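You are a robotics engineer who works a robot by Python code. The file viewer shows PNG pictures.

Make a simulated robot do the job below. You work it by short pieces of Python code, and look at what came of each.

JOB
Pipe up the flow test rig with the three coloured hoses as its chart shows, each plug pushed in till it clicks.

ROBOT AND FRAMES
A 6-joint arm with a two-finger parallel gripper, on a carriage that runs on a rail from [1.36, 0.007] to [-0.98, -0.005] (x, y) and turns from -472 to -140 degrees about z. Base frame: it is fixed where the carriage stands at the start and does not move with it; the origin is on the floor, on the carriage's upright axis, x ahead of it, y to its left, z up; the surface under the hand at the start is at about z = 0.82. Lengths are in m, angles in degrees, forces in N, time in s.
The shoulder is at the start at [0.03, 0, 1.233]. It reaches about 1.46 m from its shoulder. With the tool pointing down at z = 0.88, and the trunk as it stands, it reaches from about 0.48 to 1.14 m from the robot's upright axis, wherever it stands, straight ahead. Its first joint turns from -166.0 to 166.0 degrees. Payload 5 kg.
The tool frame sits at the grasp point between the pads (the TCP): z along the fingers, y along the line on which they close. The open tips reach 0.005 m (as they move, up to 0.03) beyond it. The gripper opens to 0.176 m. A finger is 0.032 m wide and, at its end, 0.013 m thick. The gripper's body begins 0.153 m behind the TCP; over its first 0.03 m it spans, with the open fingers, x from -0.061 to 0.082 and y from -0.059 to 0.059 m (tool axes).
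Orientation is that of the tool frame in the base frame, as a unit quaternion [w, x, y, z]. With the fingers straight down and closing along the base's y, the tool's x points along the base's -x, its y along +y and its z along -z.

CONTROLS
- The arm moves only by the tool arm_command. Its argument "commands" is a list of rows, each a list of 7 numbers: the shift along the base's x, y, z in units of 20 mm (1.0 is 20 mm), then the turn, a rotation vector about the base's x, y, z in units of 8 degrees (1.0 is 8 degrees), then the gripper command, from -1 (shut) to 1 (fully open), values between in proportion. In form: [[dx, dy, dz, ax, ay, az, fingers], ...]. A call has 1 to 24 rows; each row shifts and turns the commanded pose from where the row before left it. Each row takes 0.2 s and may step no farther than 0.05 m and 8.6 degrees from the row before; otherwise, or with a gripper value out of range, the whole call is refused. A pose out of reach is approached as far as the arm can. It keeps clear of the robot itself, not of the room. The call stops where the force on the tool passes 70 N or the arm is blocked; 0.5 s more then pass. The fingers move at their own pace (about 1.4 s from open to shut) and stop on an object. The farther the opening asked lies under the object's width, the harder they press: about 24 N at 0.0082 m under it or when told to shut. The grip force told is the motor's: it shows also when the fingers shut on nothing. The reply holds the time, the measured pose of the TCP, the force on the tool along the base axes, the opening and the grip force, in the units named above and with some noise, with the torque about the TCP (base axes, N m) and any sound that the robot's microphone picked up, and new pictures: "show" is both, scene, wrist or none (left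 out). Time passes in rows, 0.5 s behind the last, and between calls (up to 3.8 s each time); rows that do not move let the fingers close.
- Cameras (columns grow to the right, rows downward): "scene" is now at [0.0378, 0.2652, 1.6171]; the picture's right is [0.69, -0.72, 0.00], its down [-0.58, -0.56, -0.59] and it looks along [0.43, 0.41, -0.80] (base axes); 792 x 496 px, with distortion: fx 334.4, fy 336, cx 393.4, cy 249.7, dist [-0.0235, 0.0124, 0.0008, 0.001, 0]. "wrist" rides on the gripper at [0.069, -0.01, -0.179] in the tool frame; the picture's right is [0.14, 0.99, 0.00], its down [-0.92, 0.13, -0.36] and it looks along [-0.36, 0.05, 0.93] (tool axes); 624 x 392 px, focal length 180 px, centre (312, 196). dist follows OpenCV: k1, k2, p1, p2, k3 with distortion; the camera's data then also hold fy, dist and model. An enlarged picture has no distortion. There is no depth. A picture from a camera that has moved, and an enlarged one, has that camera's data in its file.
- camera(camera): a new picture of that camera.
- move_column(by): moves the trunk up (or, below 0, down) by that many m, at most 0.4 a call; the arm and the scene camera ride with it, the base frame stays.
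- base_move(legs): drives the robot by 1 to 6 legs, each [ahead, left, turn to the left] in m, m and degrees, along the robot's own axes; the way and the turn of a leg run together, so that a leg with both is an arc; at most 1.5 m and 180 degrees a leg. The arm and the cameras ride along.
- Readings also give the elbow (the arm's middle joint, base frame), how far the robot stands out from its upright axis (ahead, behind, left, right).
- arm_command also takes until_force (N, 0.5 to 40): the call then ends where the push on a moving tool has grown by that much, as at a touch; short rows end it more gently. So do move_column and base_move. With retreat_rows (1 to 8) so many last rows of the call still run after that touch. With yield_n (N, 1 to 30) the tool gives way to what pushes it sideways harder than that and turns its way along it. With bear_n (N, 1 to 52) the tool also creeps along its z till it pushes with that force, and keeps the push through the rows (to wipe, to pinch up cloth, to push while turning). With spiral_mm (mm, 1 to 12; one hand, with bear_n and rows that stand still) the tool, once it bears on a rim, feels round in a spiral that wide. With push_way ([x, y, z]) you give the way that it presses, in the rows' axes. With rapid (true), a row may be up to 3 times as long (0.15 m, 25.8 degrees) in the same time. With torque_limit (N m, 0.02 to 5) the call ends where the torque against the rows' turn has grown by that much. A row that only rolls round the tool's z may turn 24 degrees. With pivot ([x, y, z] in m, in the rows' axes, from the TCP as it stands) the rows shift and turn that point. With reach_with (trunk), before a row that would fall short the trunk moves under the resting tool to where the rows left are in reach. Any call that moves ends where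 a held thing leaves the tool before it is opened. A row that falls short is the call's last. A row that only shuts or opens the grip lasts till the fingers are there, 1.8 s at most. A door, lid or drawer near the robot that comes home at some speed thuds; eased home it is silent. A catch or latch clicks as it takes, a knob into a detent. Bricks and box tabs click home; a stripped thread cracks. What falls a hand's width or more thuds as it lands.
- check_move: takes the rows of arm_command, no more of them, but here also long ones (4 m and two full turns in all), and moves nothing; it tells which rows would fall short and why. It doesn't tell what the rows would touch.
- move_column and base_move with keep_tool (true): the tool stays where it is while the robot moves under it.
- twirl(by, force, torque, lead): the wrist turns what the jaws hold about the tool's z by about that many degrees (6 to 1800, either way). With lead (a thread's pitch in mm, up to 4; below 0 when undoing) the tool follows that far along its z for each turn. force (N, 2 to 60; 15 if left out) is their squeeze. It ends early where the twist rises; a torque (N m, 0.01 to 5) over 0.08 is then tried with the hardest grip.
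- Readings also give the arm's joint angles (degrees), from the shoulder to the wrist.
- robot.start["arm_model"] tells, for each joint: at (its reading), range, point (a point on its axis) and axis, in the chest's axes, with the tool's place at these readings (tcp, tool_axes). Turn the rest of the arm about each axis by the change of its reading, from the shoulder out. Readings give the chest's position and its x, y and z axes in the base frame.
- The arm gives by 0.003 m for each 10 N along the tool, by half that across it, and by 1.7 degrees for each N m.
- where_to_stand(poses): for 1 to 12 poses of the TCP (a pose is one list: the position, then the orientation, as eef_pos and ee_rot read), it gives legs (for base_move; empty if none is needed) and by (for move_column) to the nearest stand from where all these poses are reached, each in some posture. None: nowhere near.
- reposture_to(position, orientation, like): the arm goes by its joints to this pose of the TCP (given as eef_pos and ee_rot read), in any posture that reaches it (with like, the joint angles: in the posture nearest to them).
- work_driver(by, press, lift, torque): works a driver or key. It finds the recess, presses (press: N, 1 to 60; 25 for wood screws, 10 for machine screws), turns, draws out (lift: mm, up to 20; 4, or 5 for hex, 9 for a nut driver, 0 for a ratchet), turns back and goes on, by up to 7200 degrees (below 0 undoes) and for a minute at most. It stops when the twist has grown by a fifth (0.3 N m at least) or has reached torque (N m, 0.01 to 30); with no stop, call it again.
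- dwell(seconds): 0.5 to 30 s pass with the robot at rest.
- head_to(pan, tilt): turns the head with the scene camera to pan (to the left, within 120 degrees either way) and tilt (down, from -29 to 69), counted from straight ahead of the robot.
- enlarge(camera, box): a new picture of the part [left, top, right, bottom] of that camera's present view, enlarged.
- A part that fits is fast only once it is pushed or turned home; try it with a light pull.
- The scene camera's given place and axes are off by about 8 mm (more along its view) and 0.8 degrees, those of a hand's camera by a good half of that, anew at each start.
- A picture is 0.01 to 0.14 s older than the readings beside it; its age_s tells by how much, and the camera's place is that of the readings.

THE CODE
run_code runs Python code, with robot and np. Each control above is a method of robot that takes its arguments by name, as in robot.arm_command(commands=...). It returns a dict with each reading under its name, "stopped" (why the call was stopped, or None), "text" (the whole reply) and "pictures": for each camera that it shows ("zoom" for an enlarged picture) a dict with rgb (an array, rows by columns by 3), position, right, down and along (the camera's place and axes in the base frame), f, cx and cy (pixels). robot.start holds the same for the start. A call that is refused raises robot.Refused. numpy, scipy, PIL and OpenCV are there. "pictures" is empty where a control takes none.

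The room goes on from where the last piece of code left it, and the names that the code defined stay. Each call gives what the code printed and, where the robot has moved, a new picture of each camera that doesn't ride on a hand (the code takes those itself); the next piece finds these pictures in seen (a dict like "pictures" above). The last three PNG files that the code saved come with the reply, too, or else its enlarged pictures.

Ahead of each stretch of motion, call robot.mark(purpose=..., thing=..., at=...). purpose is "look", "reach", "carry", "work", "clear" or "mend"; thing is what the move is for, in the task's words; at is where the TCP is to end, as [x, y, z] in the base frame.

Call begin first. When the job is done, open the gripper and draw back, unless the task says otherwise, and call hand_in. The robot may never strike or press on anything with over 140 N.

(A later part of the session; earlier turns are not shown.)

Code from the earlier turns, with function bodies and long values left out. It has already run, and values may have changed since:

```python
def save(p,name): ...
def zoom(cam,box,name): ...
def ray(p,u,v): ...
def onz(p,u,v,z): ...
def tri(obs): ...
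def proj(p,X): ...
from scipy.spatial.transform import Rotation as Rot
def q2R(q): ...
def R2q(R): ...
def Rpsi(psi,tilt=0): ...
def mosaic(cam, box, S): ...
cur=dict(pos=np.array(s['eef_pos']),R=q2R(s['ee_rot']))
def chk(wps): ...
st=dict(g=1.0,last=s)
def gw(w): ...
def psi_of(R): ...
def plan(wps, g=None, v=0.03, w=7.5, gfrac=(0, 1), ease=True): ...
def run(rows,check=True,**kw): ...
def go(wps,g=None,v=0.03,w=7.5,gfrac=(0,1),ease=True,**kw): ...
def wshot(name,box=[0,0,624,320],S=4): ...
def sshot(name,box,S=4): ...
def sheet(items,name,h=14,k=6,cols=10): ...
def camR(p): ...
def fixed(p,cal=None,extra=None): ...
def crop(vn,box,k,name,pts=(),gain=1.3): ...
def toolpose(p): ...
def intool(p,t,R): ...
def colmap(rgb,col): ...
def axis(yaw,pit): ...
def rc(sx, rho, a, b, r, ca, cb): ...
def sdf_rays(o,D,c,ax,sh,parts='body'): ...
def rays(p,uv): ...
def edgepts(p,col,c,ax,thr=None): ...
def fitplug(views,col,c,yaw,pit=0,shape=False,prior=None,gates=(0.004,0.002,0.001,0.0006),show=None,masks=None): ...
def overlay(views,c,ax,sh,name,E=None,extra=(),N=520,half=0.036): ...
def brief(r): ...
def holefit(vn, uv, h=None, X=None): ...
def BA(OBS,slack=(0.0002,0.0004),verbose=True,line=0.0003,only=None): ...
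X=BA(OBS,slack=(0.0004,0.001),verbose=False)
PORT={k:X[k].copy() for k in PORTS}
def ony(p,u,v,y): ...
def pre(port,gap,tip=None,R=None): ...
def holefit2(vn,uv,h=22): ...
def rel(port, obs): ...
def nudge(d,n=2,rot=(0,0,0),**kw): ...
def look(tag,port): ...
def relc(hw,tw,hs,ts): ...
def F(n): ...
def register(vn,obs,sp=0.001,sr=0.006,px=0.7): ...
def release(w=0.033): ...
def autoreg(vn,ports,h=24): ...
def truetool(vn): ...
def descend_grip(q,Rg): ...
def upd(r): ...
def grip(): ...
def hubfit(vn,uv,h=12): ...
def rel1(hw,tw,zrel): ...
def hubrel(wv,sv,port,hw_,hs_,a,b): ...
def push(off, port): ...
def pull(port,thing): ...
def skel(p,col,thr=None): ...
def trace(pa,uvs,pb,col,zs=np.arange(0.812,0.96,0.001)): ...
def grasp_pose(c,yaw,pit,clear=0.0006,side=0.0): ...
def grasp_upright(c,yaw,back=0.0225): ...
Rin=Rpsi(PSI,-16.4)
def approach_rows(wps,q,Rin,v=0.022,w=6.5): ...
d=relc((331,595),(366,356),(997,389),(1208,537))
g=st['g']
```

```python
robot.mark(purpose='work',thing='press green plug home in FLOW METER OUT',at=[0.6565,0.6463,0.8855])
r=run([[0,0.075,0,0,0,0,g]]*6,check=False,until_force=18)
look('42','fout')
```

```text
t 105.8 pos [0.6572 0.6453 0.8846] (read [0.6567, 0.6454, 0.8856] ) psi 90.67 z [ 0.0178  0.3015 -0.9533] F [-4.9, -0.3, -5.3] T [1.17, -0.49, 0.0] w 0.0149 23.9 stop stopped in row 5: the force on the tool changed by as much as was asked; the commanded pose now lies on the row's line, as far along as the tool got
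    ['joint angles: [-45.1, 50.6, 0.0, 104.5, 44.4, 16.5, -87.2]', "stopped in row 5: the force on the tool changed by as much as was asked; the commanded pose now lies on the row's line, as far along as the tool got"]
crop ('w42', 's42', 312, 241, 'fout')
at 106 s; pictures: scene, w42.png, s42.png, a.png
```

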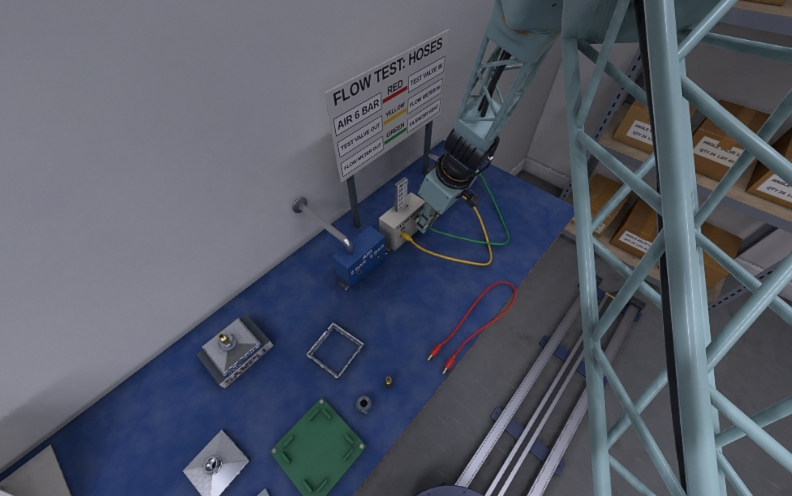

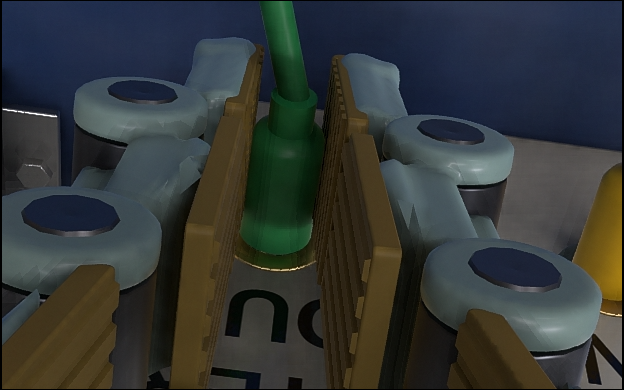

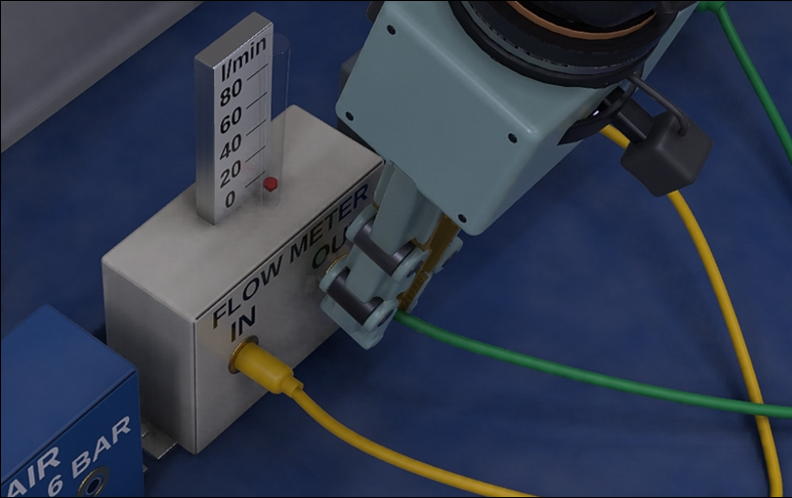

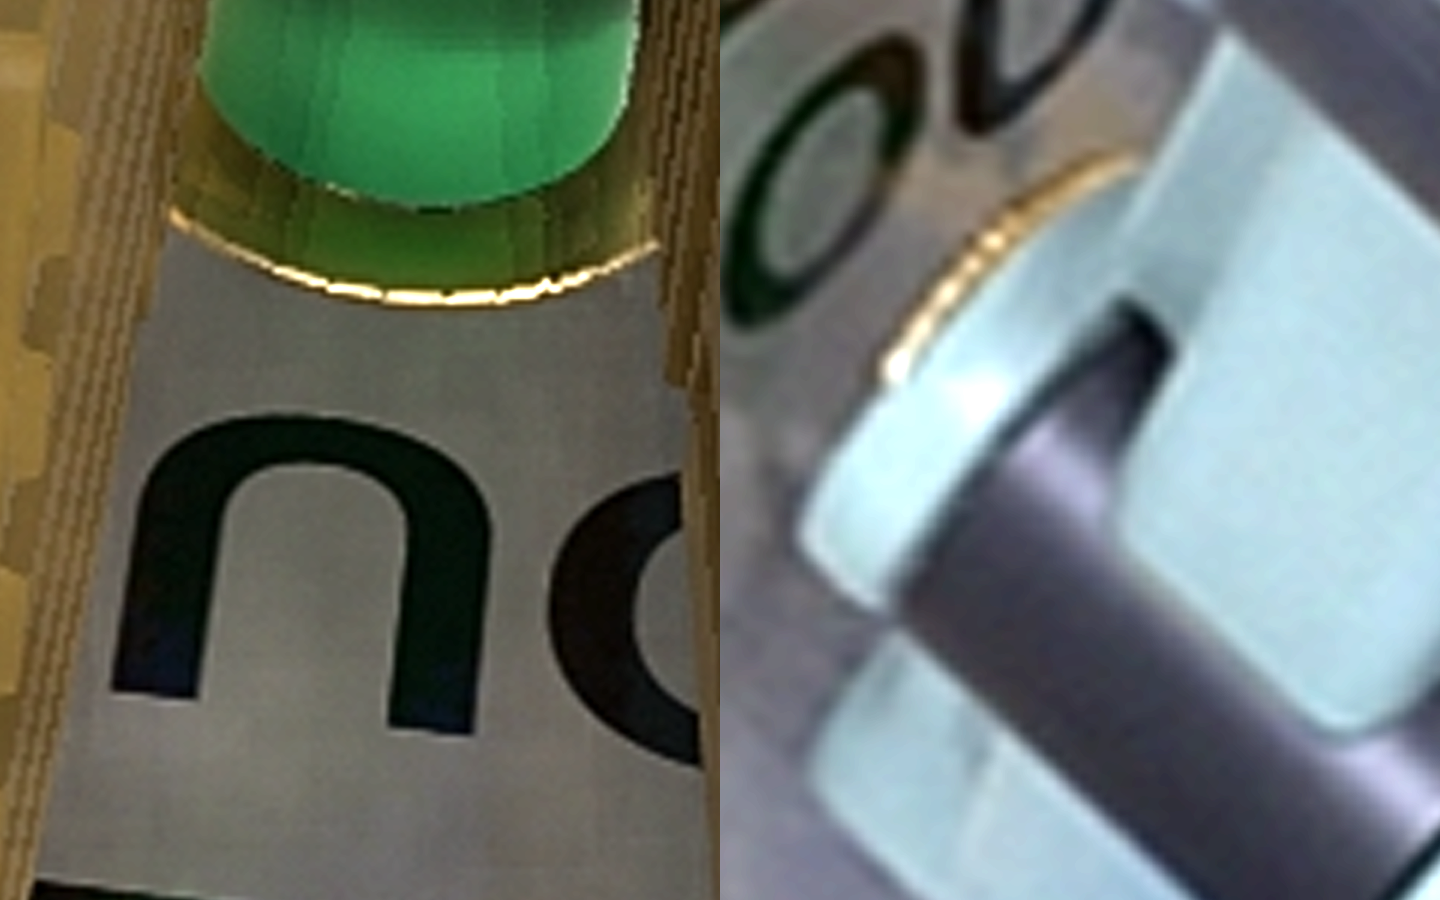

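```python
robot.mark(purpose='clear',thing='green plug in FLOW METER OUT',at=[0.652,0.625,0.925])
r=run(release(0.031),check=False)
look('43','fout')
c=onz(F('s40b'),262,1021,0.8215); print(c)
```

```text
t 107.4 pos [0.6564 0.6452 0.8848] (read [0.6568, 0.6454, 0.8844] ) psi 90.61 z [ 0.0203  0.3041 -0.9524] F [-0.1, -0.2, 0.7] T [0.0, -0.03, 0.0] w 0.0311 0.0 stop None
    ['mean force: [-0.23, -0.25, 0.55]', 'joint angles: [-45.0, 50.6, 0.0, 104.9, 47.1, 16.0, -89.9]']
crop ('w43', 's43', 313, 241, 'fout')
[0.3804 0.3929 0.8215]
at 107 s; pictures: scene, w43.png, s43.png, a.png
```

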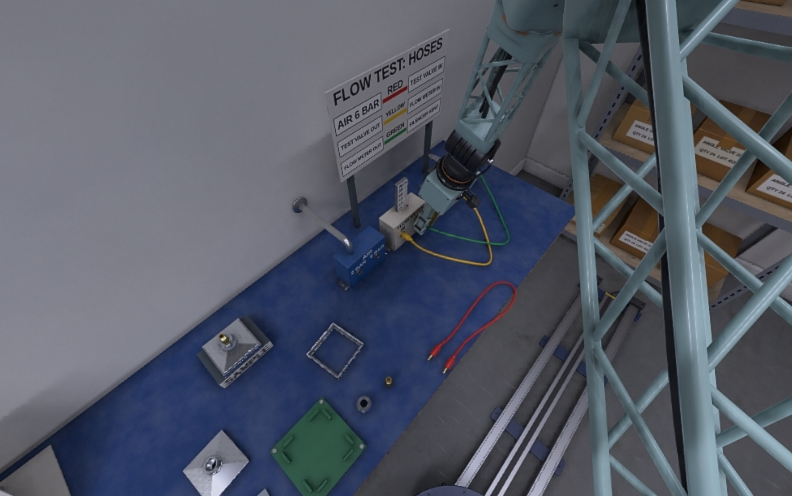

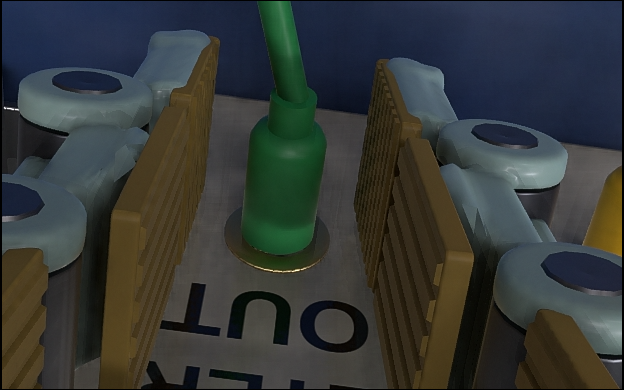

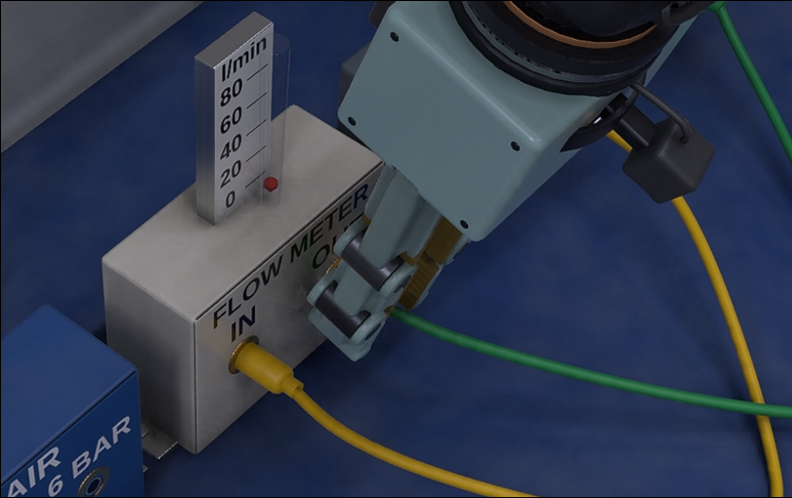

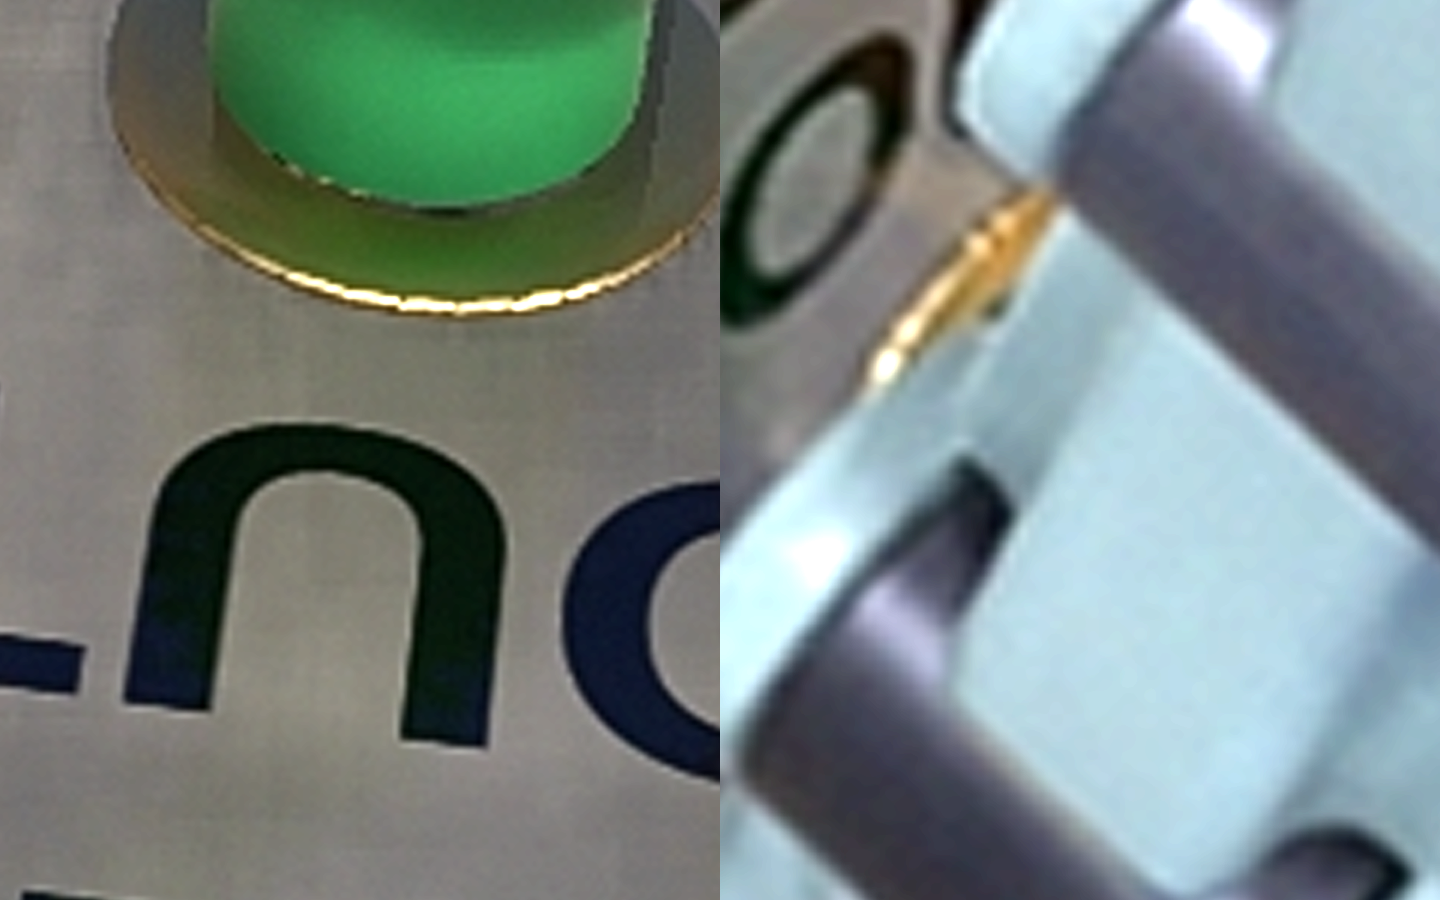

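```python
register('s40b',[(PORT['fin']+[0,0,0],proj(F('s40b'),PORT['fin'])),(X['nip'],(42.5,1145.5))],sp=0.001,sr=0.001)
orr=fitplug([F('s40b'),F('s0'),F('w1'),F('w2')],'r',[0.379,0.393,0.8215],183,show='a.png')
q,Rg=grasp_upright(orr[0],orr[1],back=0.022); print(q)
```

```text
s40b shift mm [ 0.2  -0.16  0.52] deg [ 0.   -0.   -0.02] res [-0.2  0.3  0.2 -0.2]
c [0.3795 0.3929 0.8203] yaw 181.3 pit -0.7 n [120, 132, 143, 182] rms mm 0.190 bias [-0.074  -0.1781  0.0363  0.0094] 
[0.4014 0.3938 0.8496]
at 107 s; pictures: none, as the robot has not moved
```

```python
cur['R']=Rin.copy()
p0=cur['pos'].copy()
rows=plan([(p0-Rin[:,2]*0.04,Rin),([0.625,0.53,0.95],Rpsi(132,-6)),([0.5815,0.394,0.925],Rg)],v=0.028,w=7.5)
r=run(rows[:3])
robot.mark(purpose='reach',thing='red hose, first plug',at=[float(x) for x in q]) 
r=run(rows[3:])
r=robot.base_move(legs=[[-0.18,0,0]]); upd(r); brief(r); print(r['robot x, y, heading'])
wshot('w44',[60,0,524,320],4); sshot('s44',[400,130,600,340],4)
```

```text
t 108.6 pos [0.6534 0.6211 0.9335] (read [0.6528, 0.6206, 0.9342] ) psi 98.03 z [-0.0225  0.2563 -0.9663] F [0.5, 0.6, 0.3] T [0.0, -0.02, 0.0] w 0.0311 0.1 stop None
    ['joint angles: [-44.0, 46.7, 0.0, 104.6, 31.9, 22.3, -82.8]']
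t 111.5 pos [0.5798 0.3935 0.9244] (read [0.5802, 0.393, 0.9239] ) psi -178.54 z [-0.0076  0.0084 -0.9999] F [-0.3, -0.5, 0.3] T [0.06, 0.08, -0.01] w 0.0311 0.1 stop None
    ['joint angles: [-39.4, 39.9, 0.0, 125.5, 2.3, 14.6, -144.3]']
t 113.2 pos [0.4002 0.3911 0.9253] (read [0.4005, 0.3912, 0.9259] ) psi -178.64 z [-0.0046  0.0015 -1.    ] F [-1.1, -1.1, -1.3] T [0.0, 0.0, 0.0] w 0.0311 0.1 stop None
    ['joint angles: [-39.5, 39.9, 0.0, 125.5, 1.1, 14.7, -142.8]']
[-0.0987, 0.0004, 0.1]
at 113 s; pictures: scene, w44.png, s44.png
```

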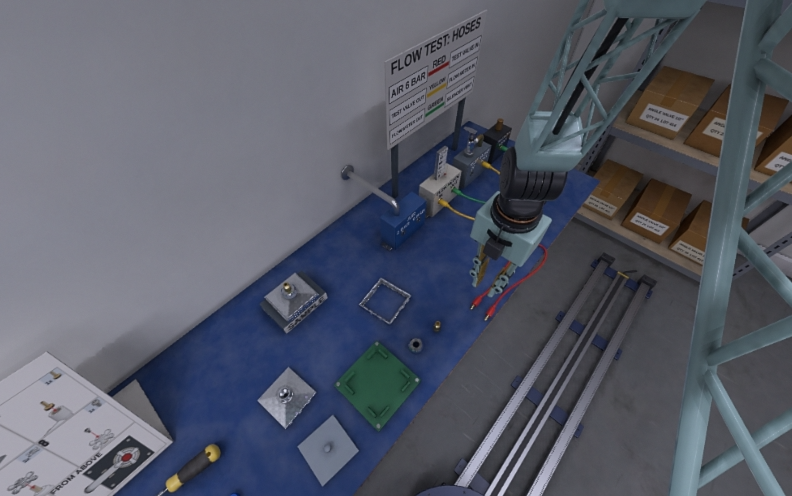

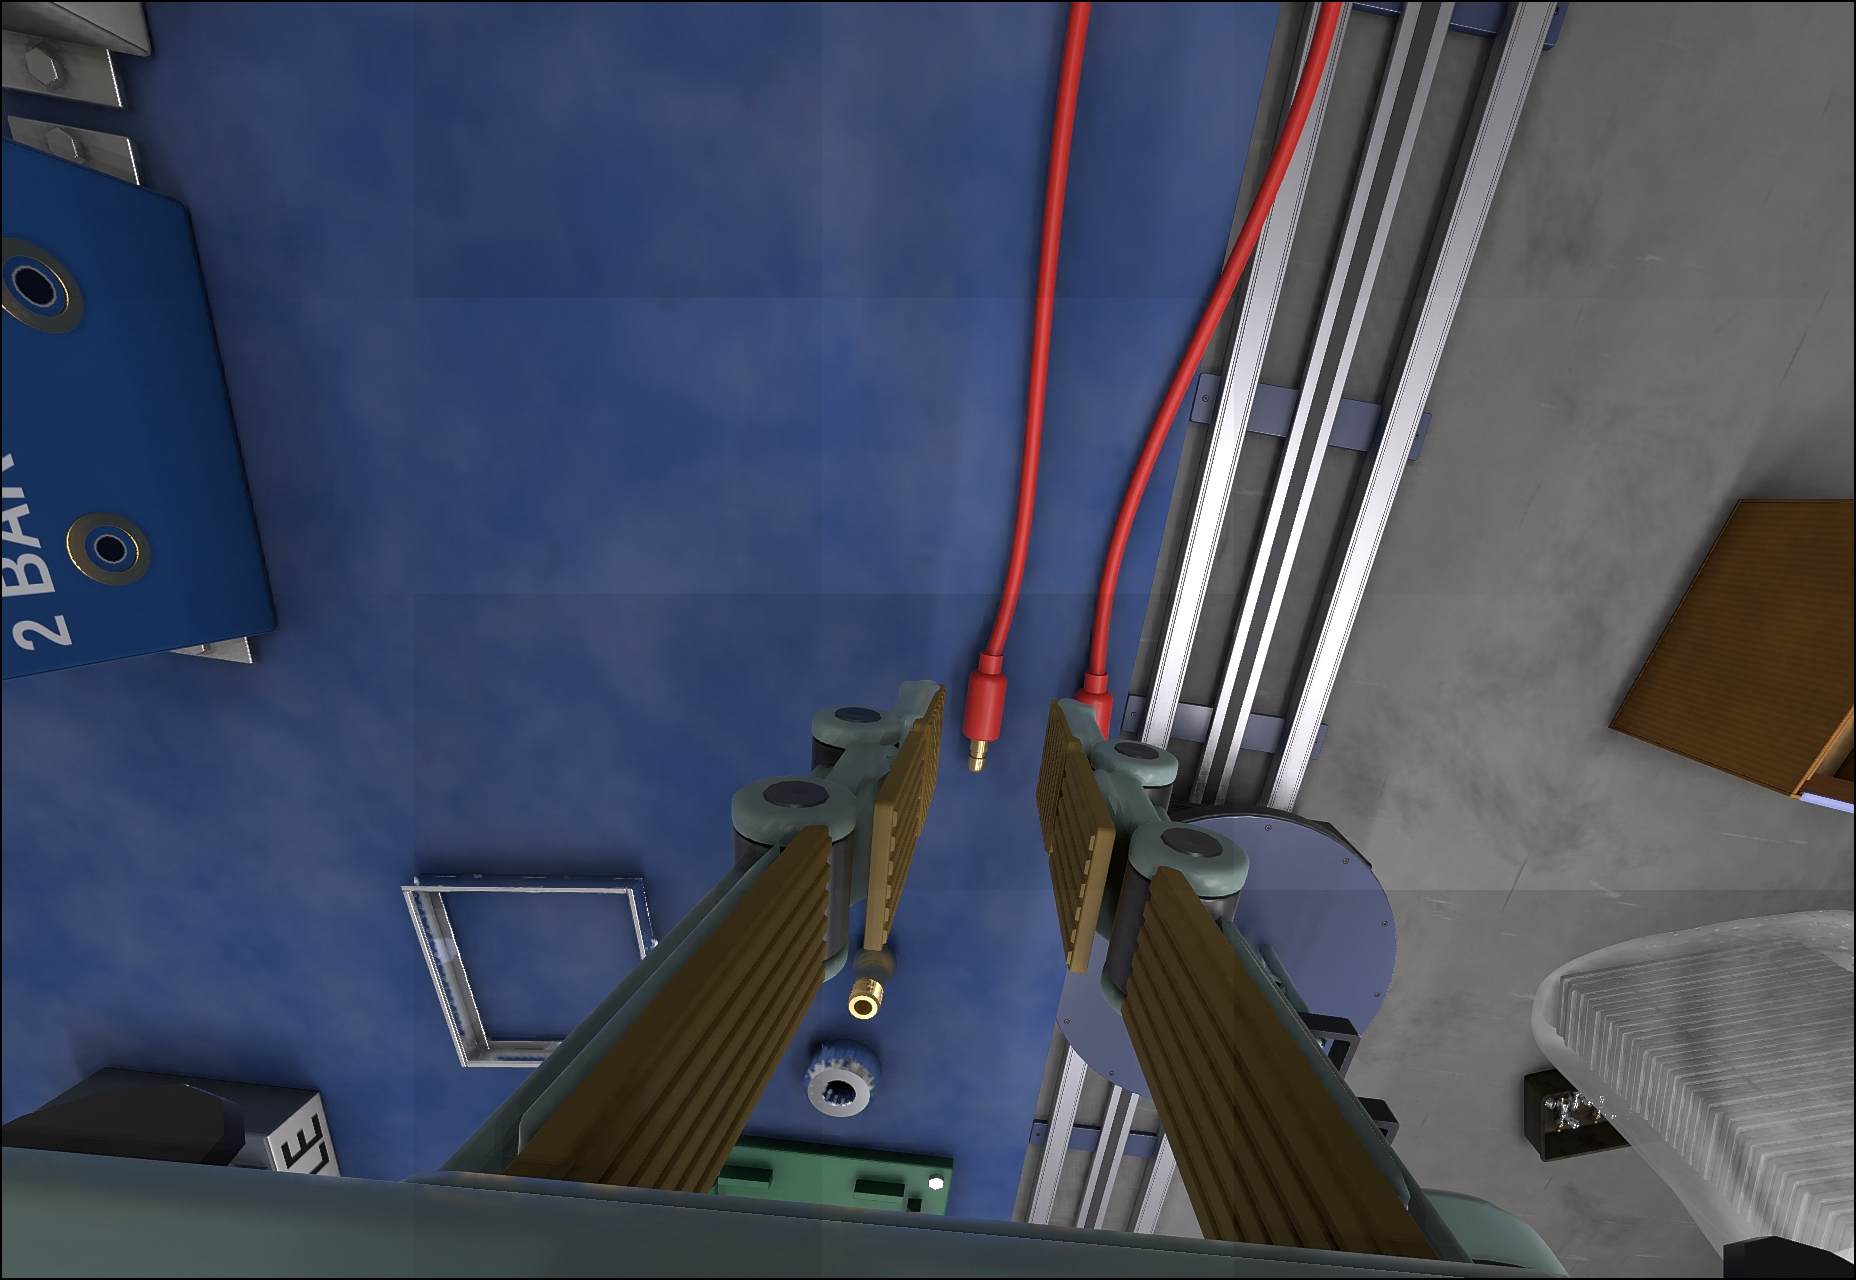

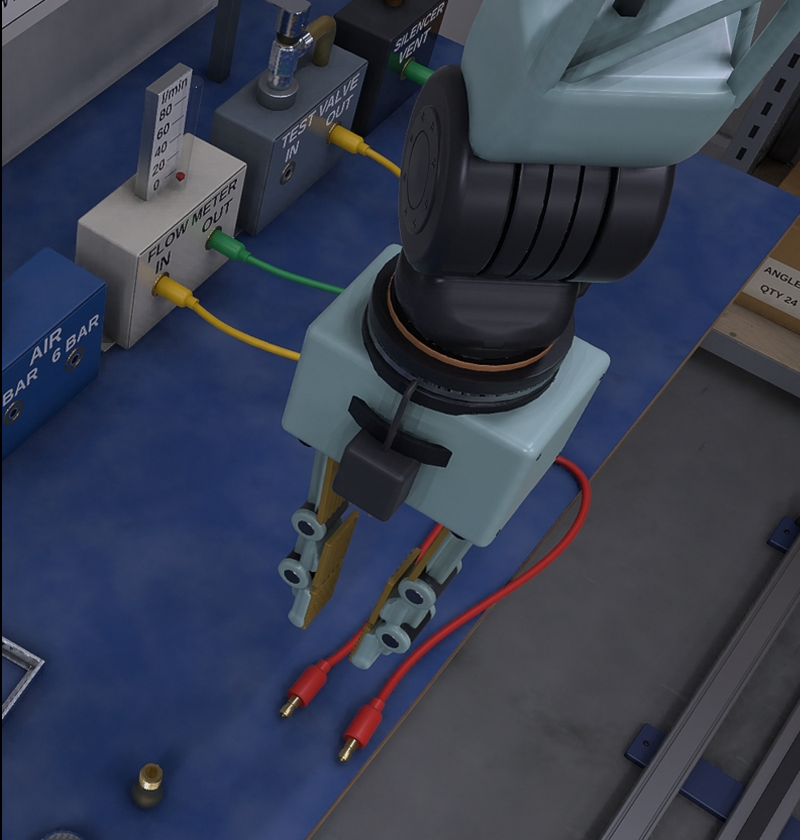

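```python
register('w44',[(PORT['6bar'],holefit('w44',(35,287),32)),(PORT['2bar'],holefit('w44',(110,549),26)),(X['nip'],(863,1006.5)),(orr[0]+axis(*np.radians(orr[1:3]))*0.0128,(976.5,763.5))],sp=0.002)
orr=fitplug([F('w44'),F('s0'),F('w1'),F('w2')],'r',*orr[:3],show='a.png')
t,R=truetool('w44'); print(t,cur['pos'],R[:,2],R.T@(orr[0]-t))
q,Rg=grasp_upright(orr[0],orr[1],back=0.022); print(q)
```

```text
w44 shift mm [ 1.2  -0.43 -0.9 ] deg [-0.01 -0.03  0.06] res [ 0.1 -0.  -0.1 -0.   0.2  0.  -0.1  0.1]
c [0.3793 0.393  0.8204] yaw 181.3 pit -0.8 n [171, 132, 148, 182] rms mm 0.152 bias [ 0.0149 -0.1739  0.038   0.0048] 
[0.4007 0.39   0.9253] [0.4002 0.3911 0.9253] [-0.0034  0.0031 -1.    ] [-0.021  -0.0031  0.105 ]
[0.4013 0.3939 0.8496]
at 113 s; pictures: none, as the robot has not moved
```

```python
cur['pos']=(t*2+cur['pos'])/3
cur['R']=Rot.from_matrix([cur['R'],Rg]).mean().as_matrix()
r=descend_grip(q,Rg)
wshot('w45',[260,165,364,230],6)
```

```text
t 114.7 pos [0.401  0.3952 0.8586] (read [0.4014, 0.3947, 0.8584] ) psi -178.64 z [-0.006   0.0021 -1.    ] F [0.2, 0.0, -0.3] T [0.07, 0.05, -0.06] w 0.0311 0.1 stop None
    ['joint angles: [-39.7, 46.3, 0.0, 125.0, 2.0, 8.9, -143.5]']
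t 116.9 pos [0.4013 0.3953 0.8497] (read [0.4017, 0.3946, 0.8497] ) psi -178.60 z [-0.0061  0.0007 -1.    ] F [-0.2, 0.4, 1.1] T [-0.01, -0.02, 0.02] w 0.0311 0.1 stop stopped in row 9: the force on the tool changed by as much as was asked; the commanded pose now lies on the row's line, as far along as the tool got
    ['joint angles: [-39.7, 47.1, 0.0, 124.9, 2.0, 8.1, -143.5]', "stopped in row 9: the force on the tool changed by as much as was asked; the commanded pose now lies on the row's line, as far along as the tool got"]
at 117 s; pictures: scene, w45.png
```

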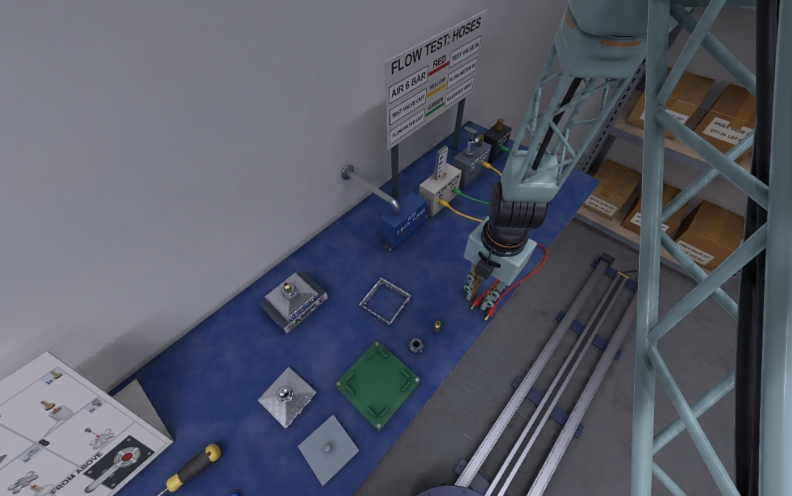

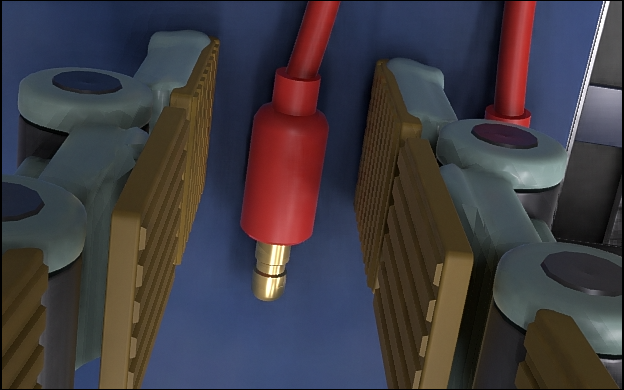

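```python
r=grip()
wshot('w46',[260,165,364,230],6); sshot('s46',[430,260,562,343],6)
assert 0.013<r['width']<0.0165
robot.mark(purpose='carry',thing='red hose plug to TEST VALVE IN',at=[0.761,0.654,0.892])
r=go([([0.404,0.405,0.895],Rpsi(181)),([0.45,0.48,0.975],Rpsi(168)),([0.54,0.55,1.01],Rpsi(140))],v=0.022,w=5)
wshot('w47',[100,0,624,280],3); sshot('s47',[400,130,600,340],4)
```

```text
t 117.8 pos [0.4013 0.3953 0.8497] (read [0.4018, 0.3946, 0.8497] ) psi -178.60 z [-0.006   0.0007 -1.    ] F [-1.0, -0.8, 0.1] T [0.03, 0.0, 0.03] w 0.0149 23.5 stop None
    ['joint angles: [-39.7, 47.1, 0.0, 124.9, 2.0, 8.1, -143.5]']
t 121.3 pos [0.5408 0.5504 1.0104] (read [0.5407, 0.5494, 1.0102] ) psi 140.06 z [-0.0007  0.0017 -1.    ] F [0.5, -1.7, -0.4] T [0.02, 0.02, -0.04] w 0.0149 23.5 stop None
    ['joint angles: [-41.9, 43.8, 0.0, 95.5, 0.1, 40.7, -98.1]']
at 121 s; pictures: scene, s46.png, w47.png, s47.png
```

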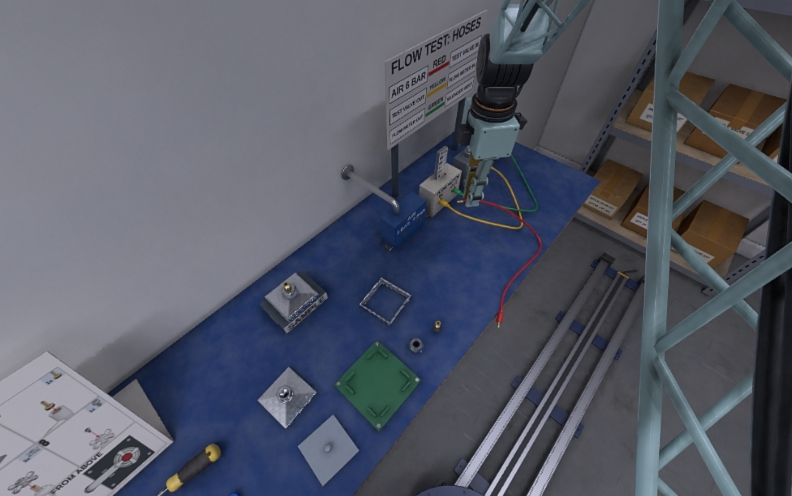

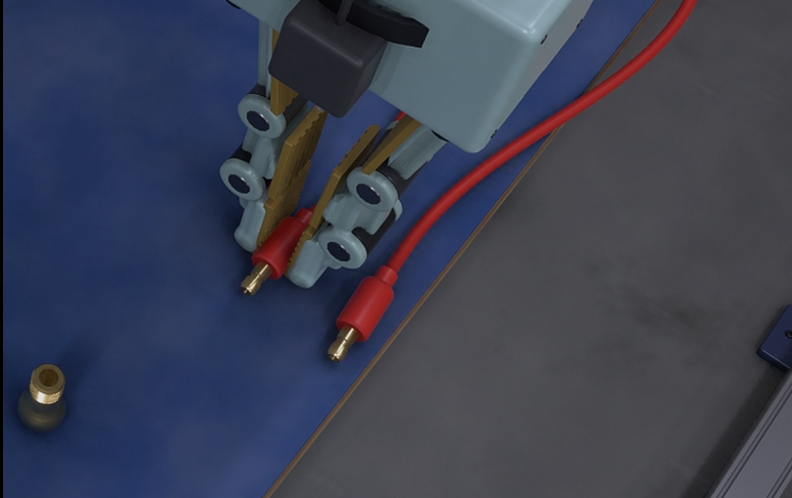

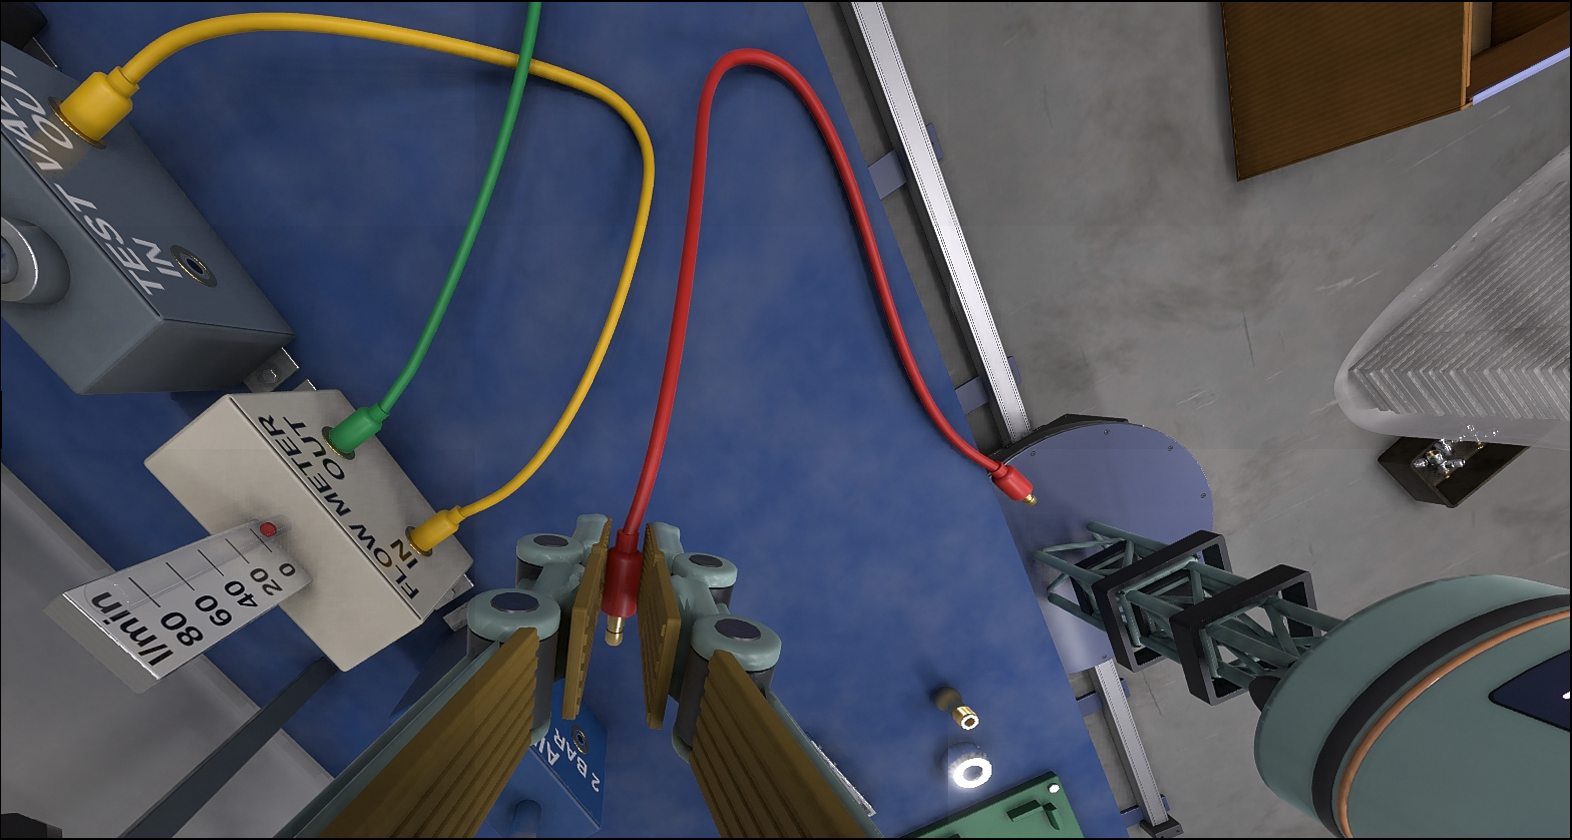

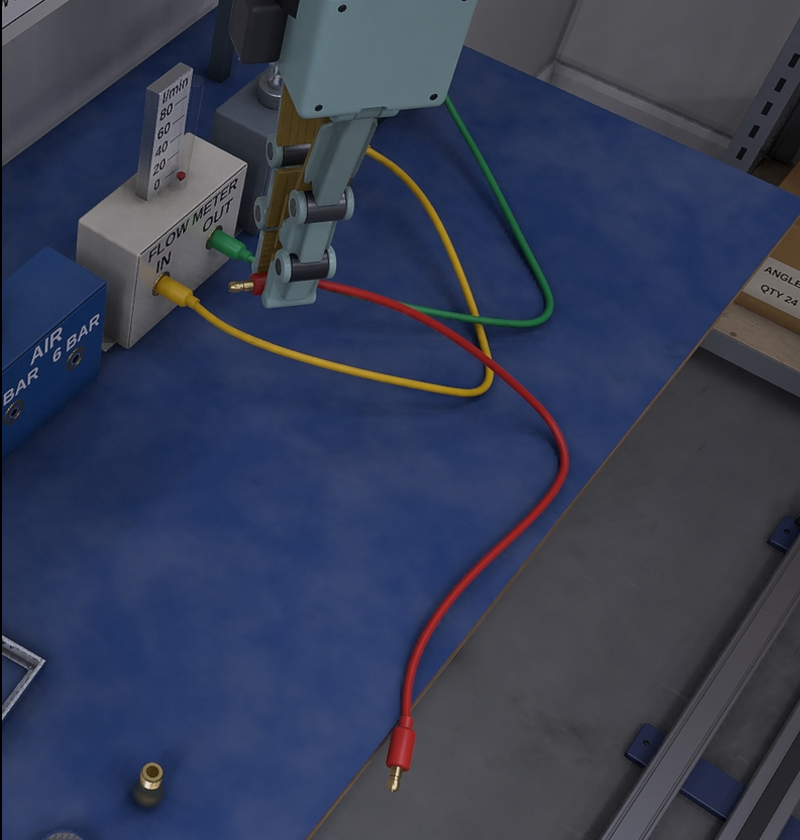

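```python
print(tri([(F('w47'),1032,499),(F('s47'),395,788)]),tri([(F('w47'),997,468),(F('s47'),406,717)]))
trace(F('s47'),[(380,299),(460,341),(520,391),(562,455),(540,508),(480,567),(430,628),(408,690)],F('w47'),'r',np.arange(0.80,1.0,0.001))
print(onz(F('s47'),412,705,0.8145),onz(F('s47'),600,470,0.8145))
```

```text
(array([0.3769, 0.3127, 0.806 ]), [np.float64(0.00036971342026502073), np.float64(0.0003697134202650038)]) (array([0.4177, 0.3333, 0.8186]), [np.float64(0.00013625483247449997), np.float64(0.00013625483247450078)])
(380, 299) [0.5887 0.5011 0.963 ] 0.6
(460, 341) [0.5595 0.4324 0.995 ] 0.3
(520, 391) [0.6875 0.4125 0.851 ] 0.3
(562, 455) [0.6766 0.3631 0.826 ] 0.2
(540, 508) [0.6306 0.3523 0.816 ] 0.7
(480, 567) [0.5543 0.3579 0.818 ] 0.6
(430, 628) [0.4886 0.3577 0.816 ] 0.5
(408, 690) [0.4262 0.3413 0.834 ] 0.2
[0.4305 0.3354 0.8145] [0.6934 0.3368 0.8145]
at 121 s; pictures: none, as the robot has not moved
```

```python
r=go([([0.585,0.595,1.04],Rpsi(130)),([0.66,0.61,1.04],Rpsi(115))],v=0.014,w=4)
wshot('w48',[100,0,624,280],3); sshot('s48',[400,130,600,340],4)
```

```text
t 124.2 pos [0.6599 0.6093 1.0396] (read [0.6592, 0.6089, 1.0391] ) psi 114.99 z [ 0.0031 -0.0025 -1.    ] F [0.3, 0.6, -0.5] T [0.07, 0.0, 0.01] w 0.0149 23.4 stop None
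    ['joint angles: [-39.8, 51.6, 0.0, 72.8, -0.3, 55.5, -74.9]']
at 124 s; pictures: scene, w48.png, s48.png
```

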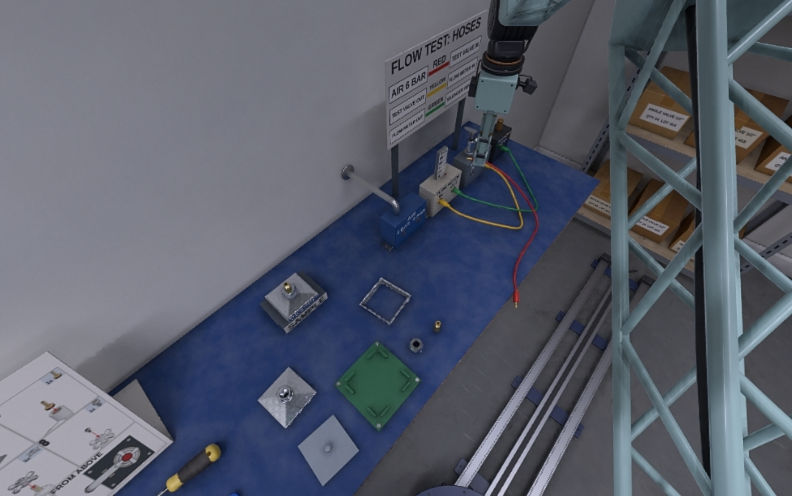

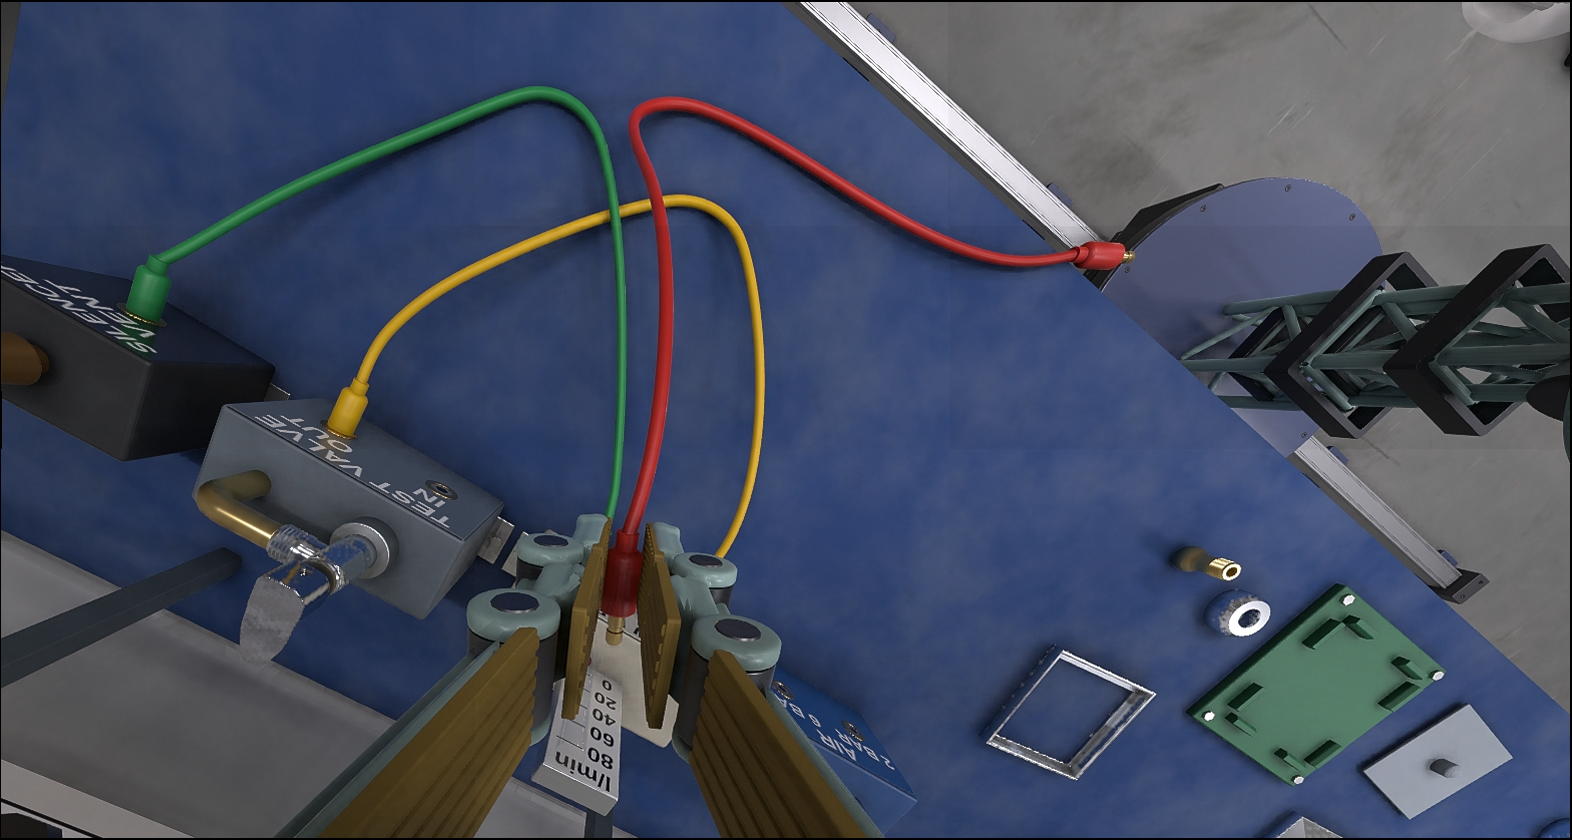

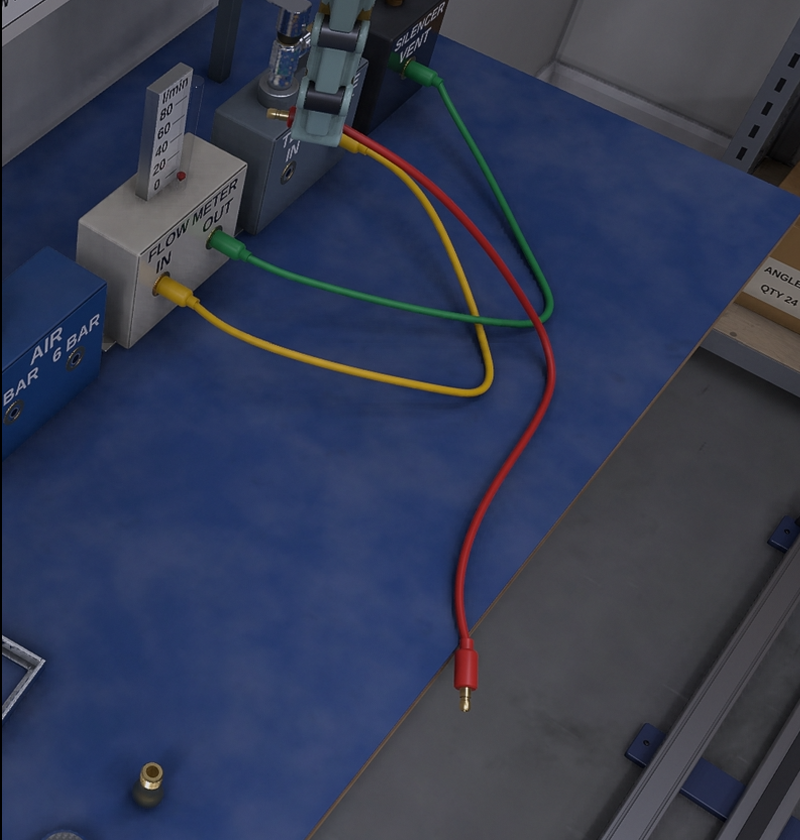

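```python
r=go([([0.668,0.622,1.12],Rpsi(112))],v=0.011,w=4)
wshot('w49',[100,0,624,280],3); sshot('s49',[400,100,600,340],4)
```

```text
t 126.7 pos [0.668  0.6232 1.12  ] (read [0.6674, 0.6228, 1.1197] ) psi 112.02 z [-0.0015 -0.0002 -1.    ] F [-0.6, 0.7, -0.9] T [0.02, -0.01, 0.03] w 0.0149 23.5 stop None
    ['joint angles: [-40.0, 49.7, 0.0, 66.3, 0.0, 64.2, -71.9]']
at 127 s; pictures: scene, w49.png, s49.png
```

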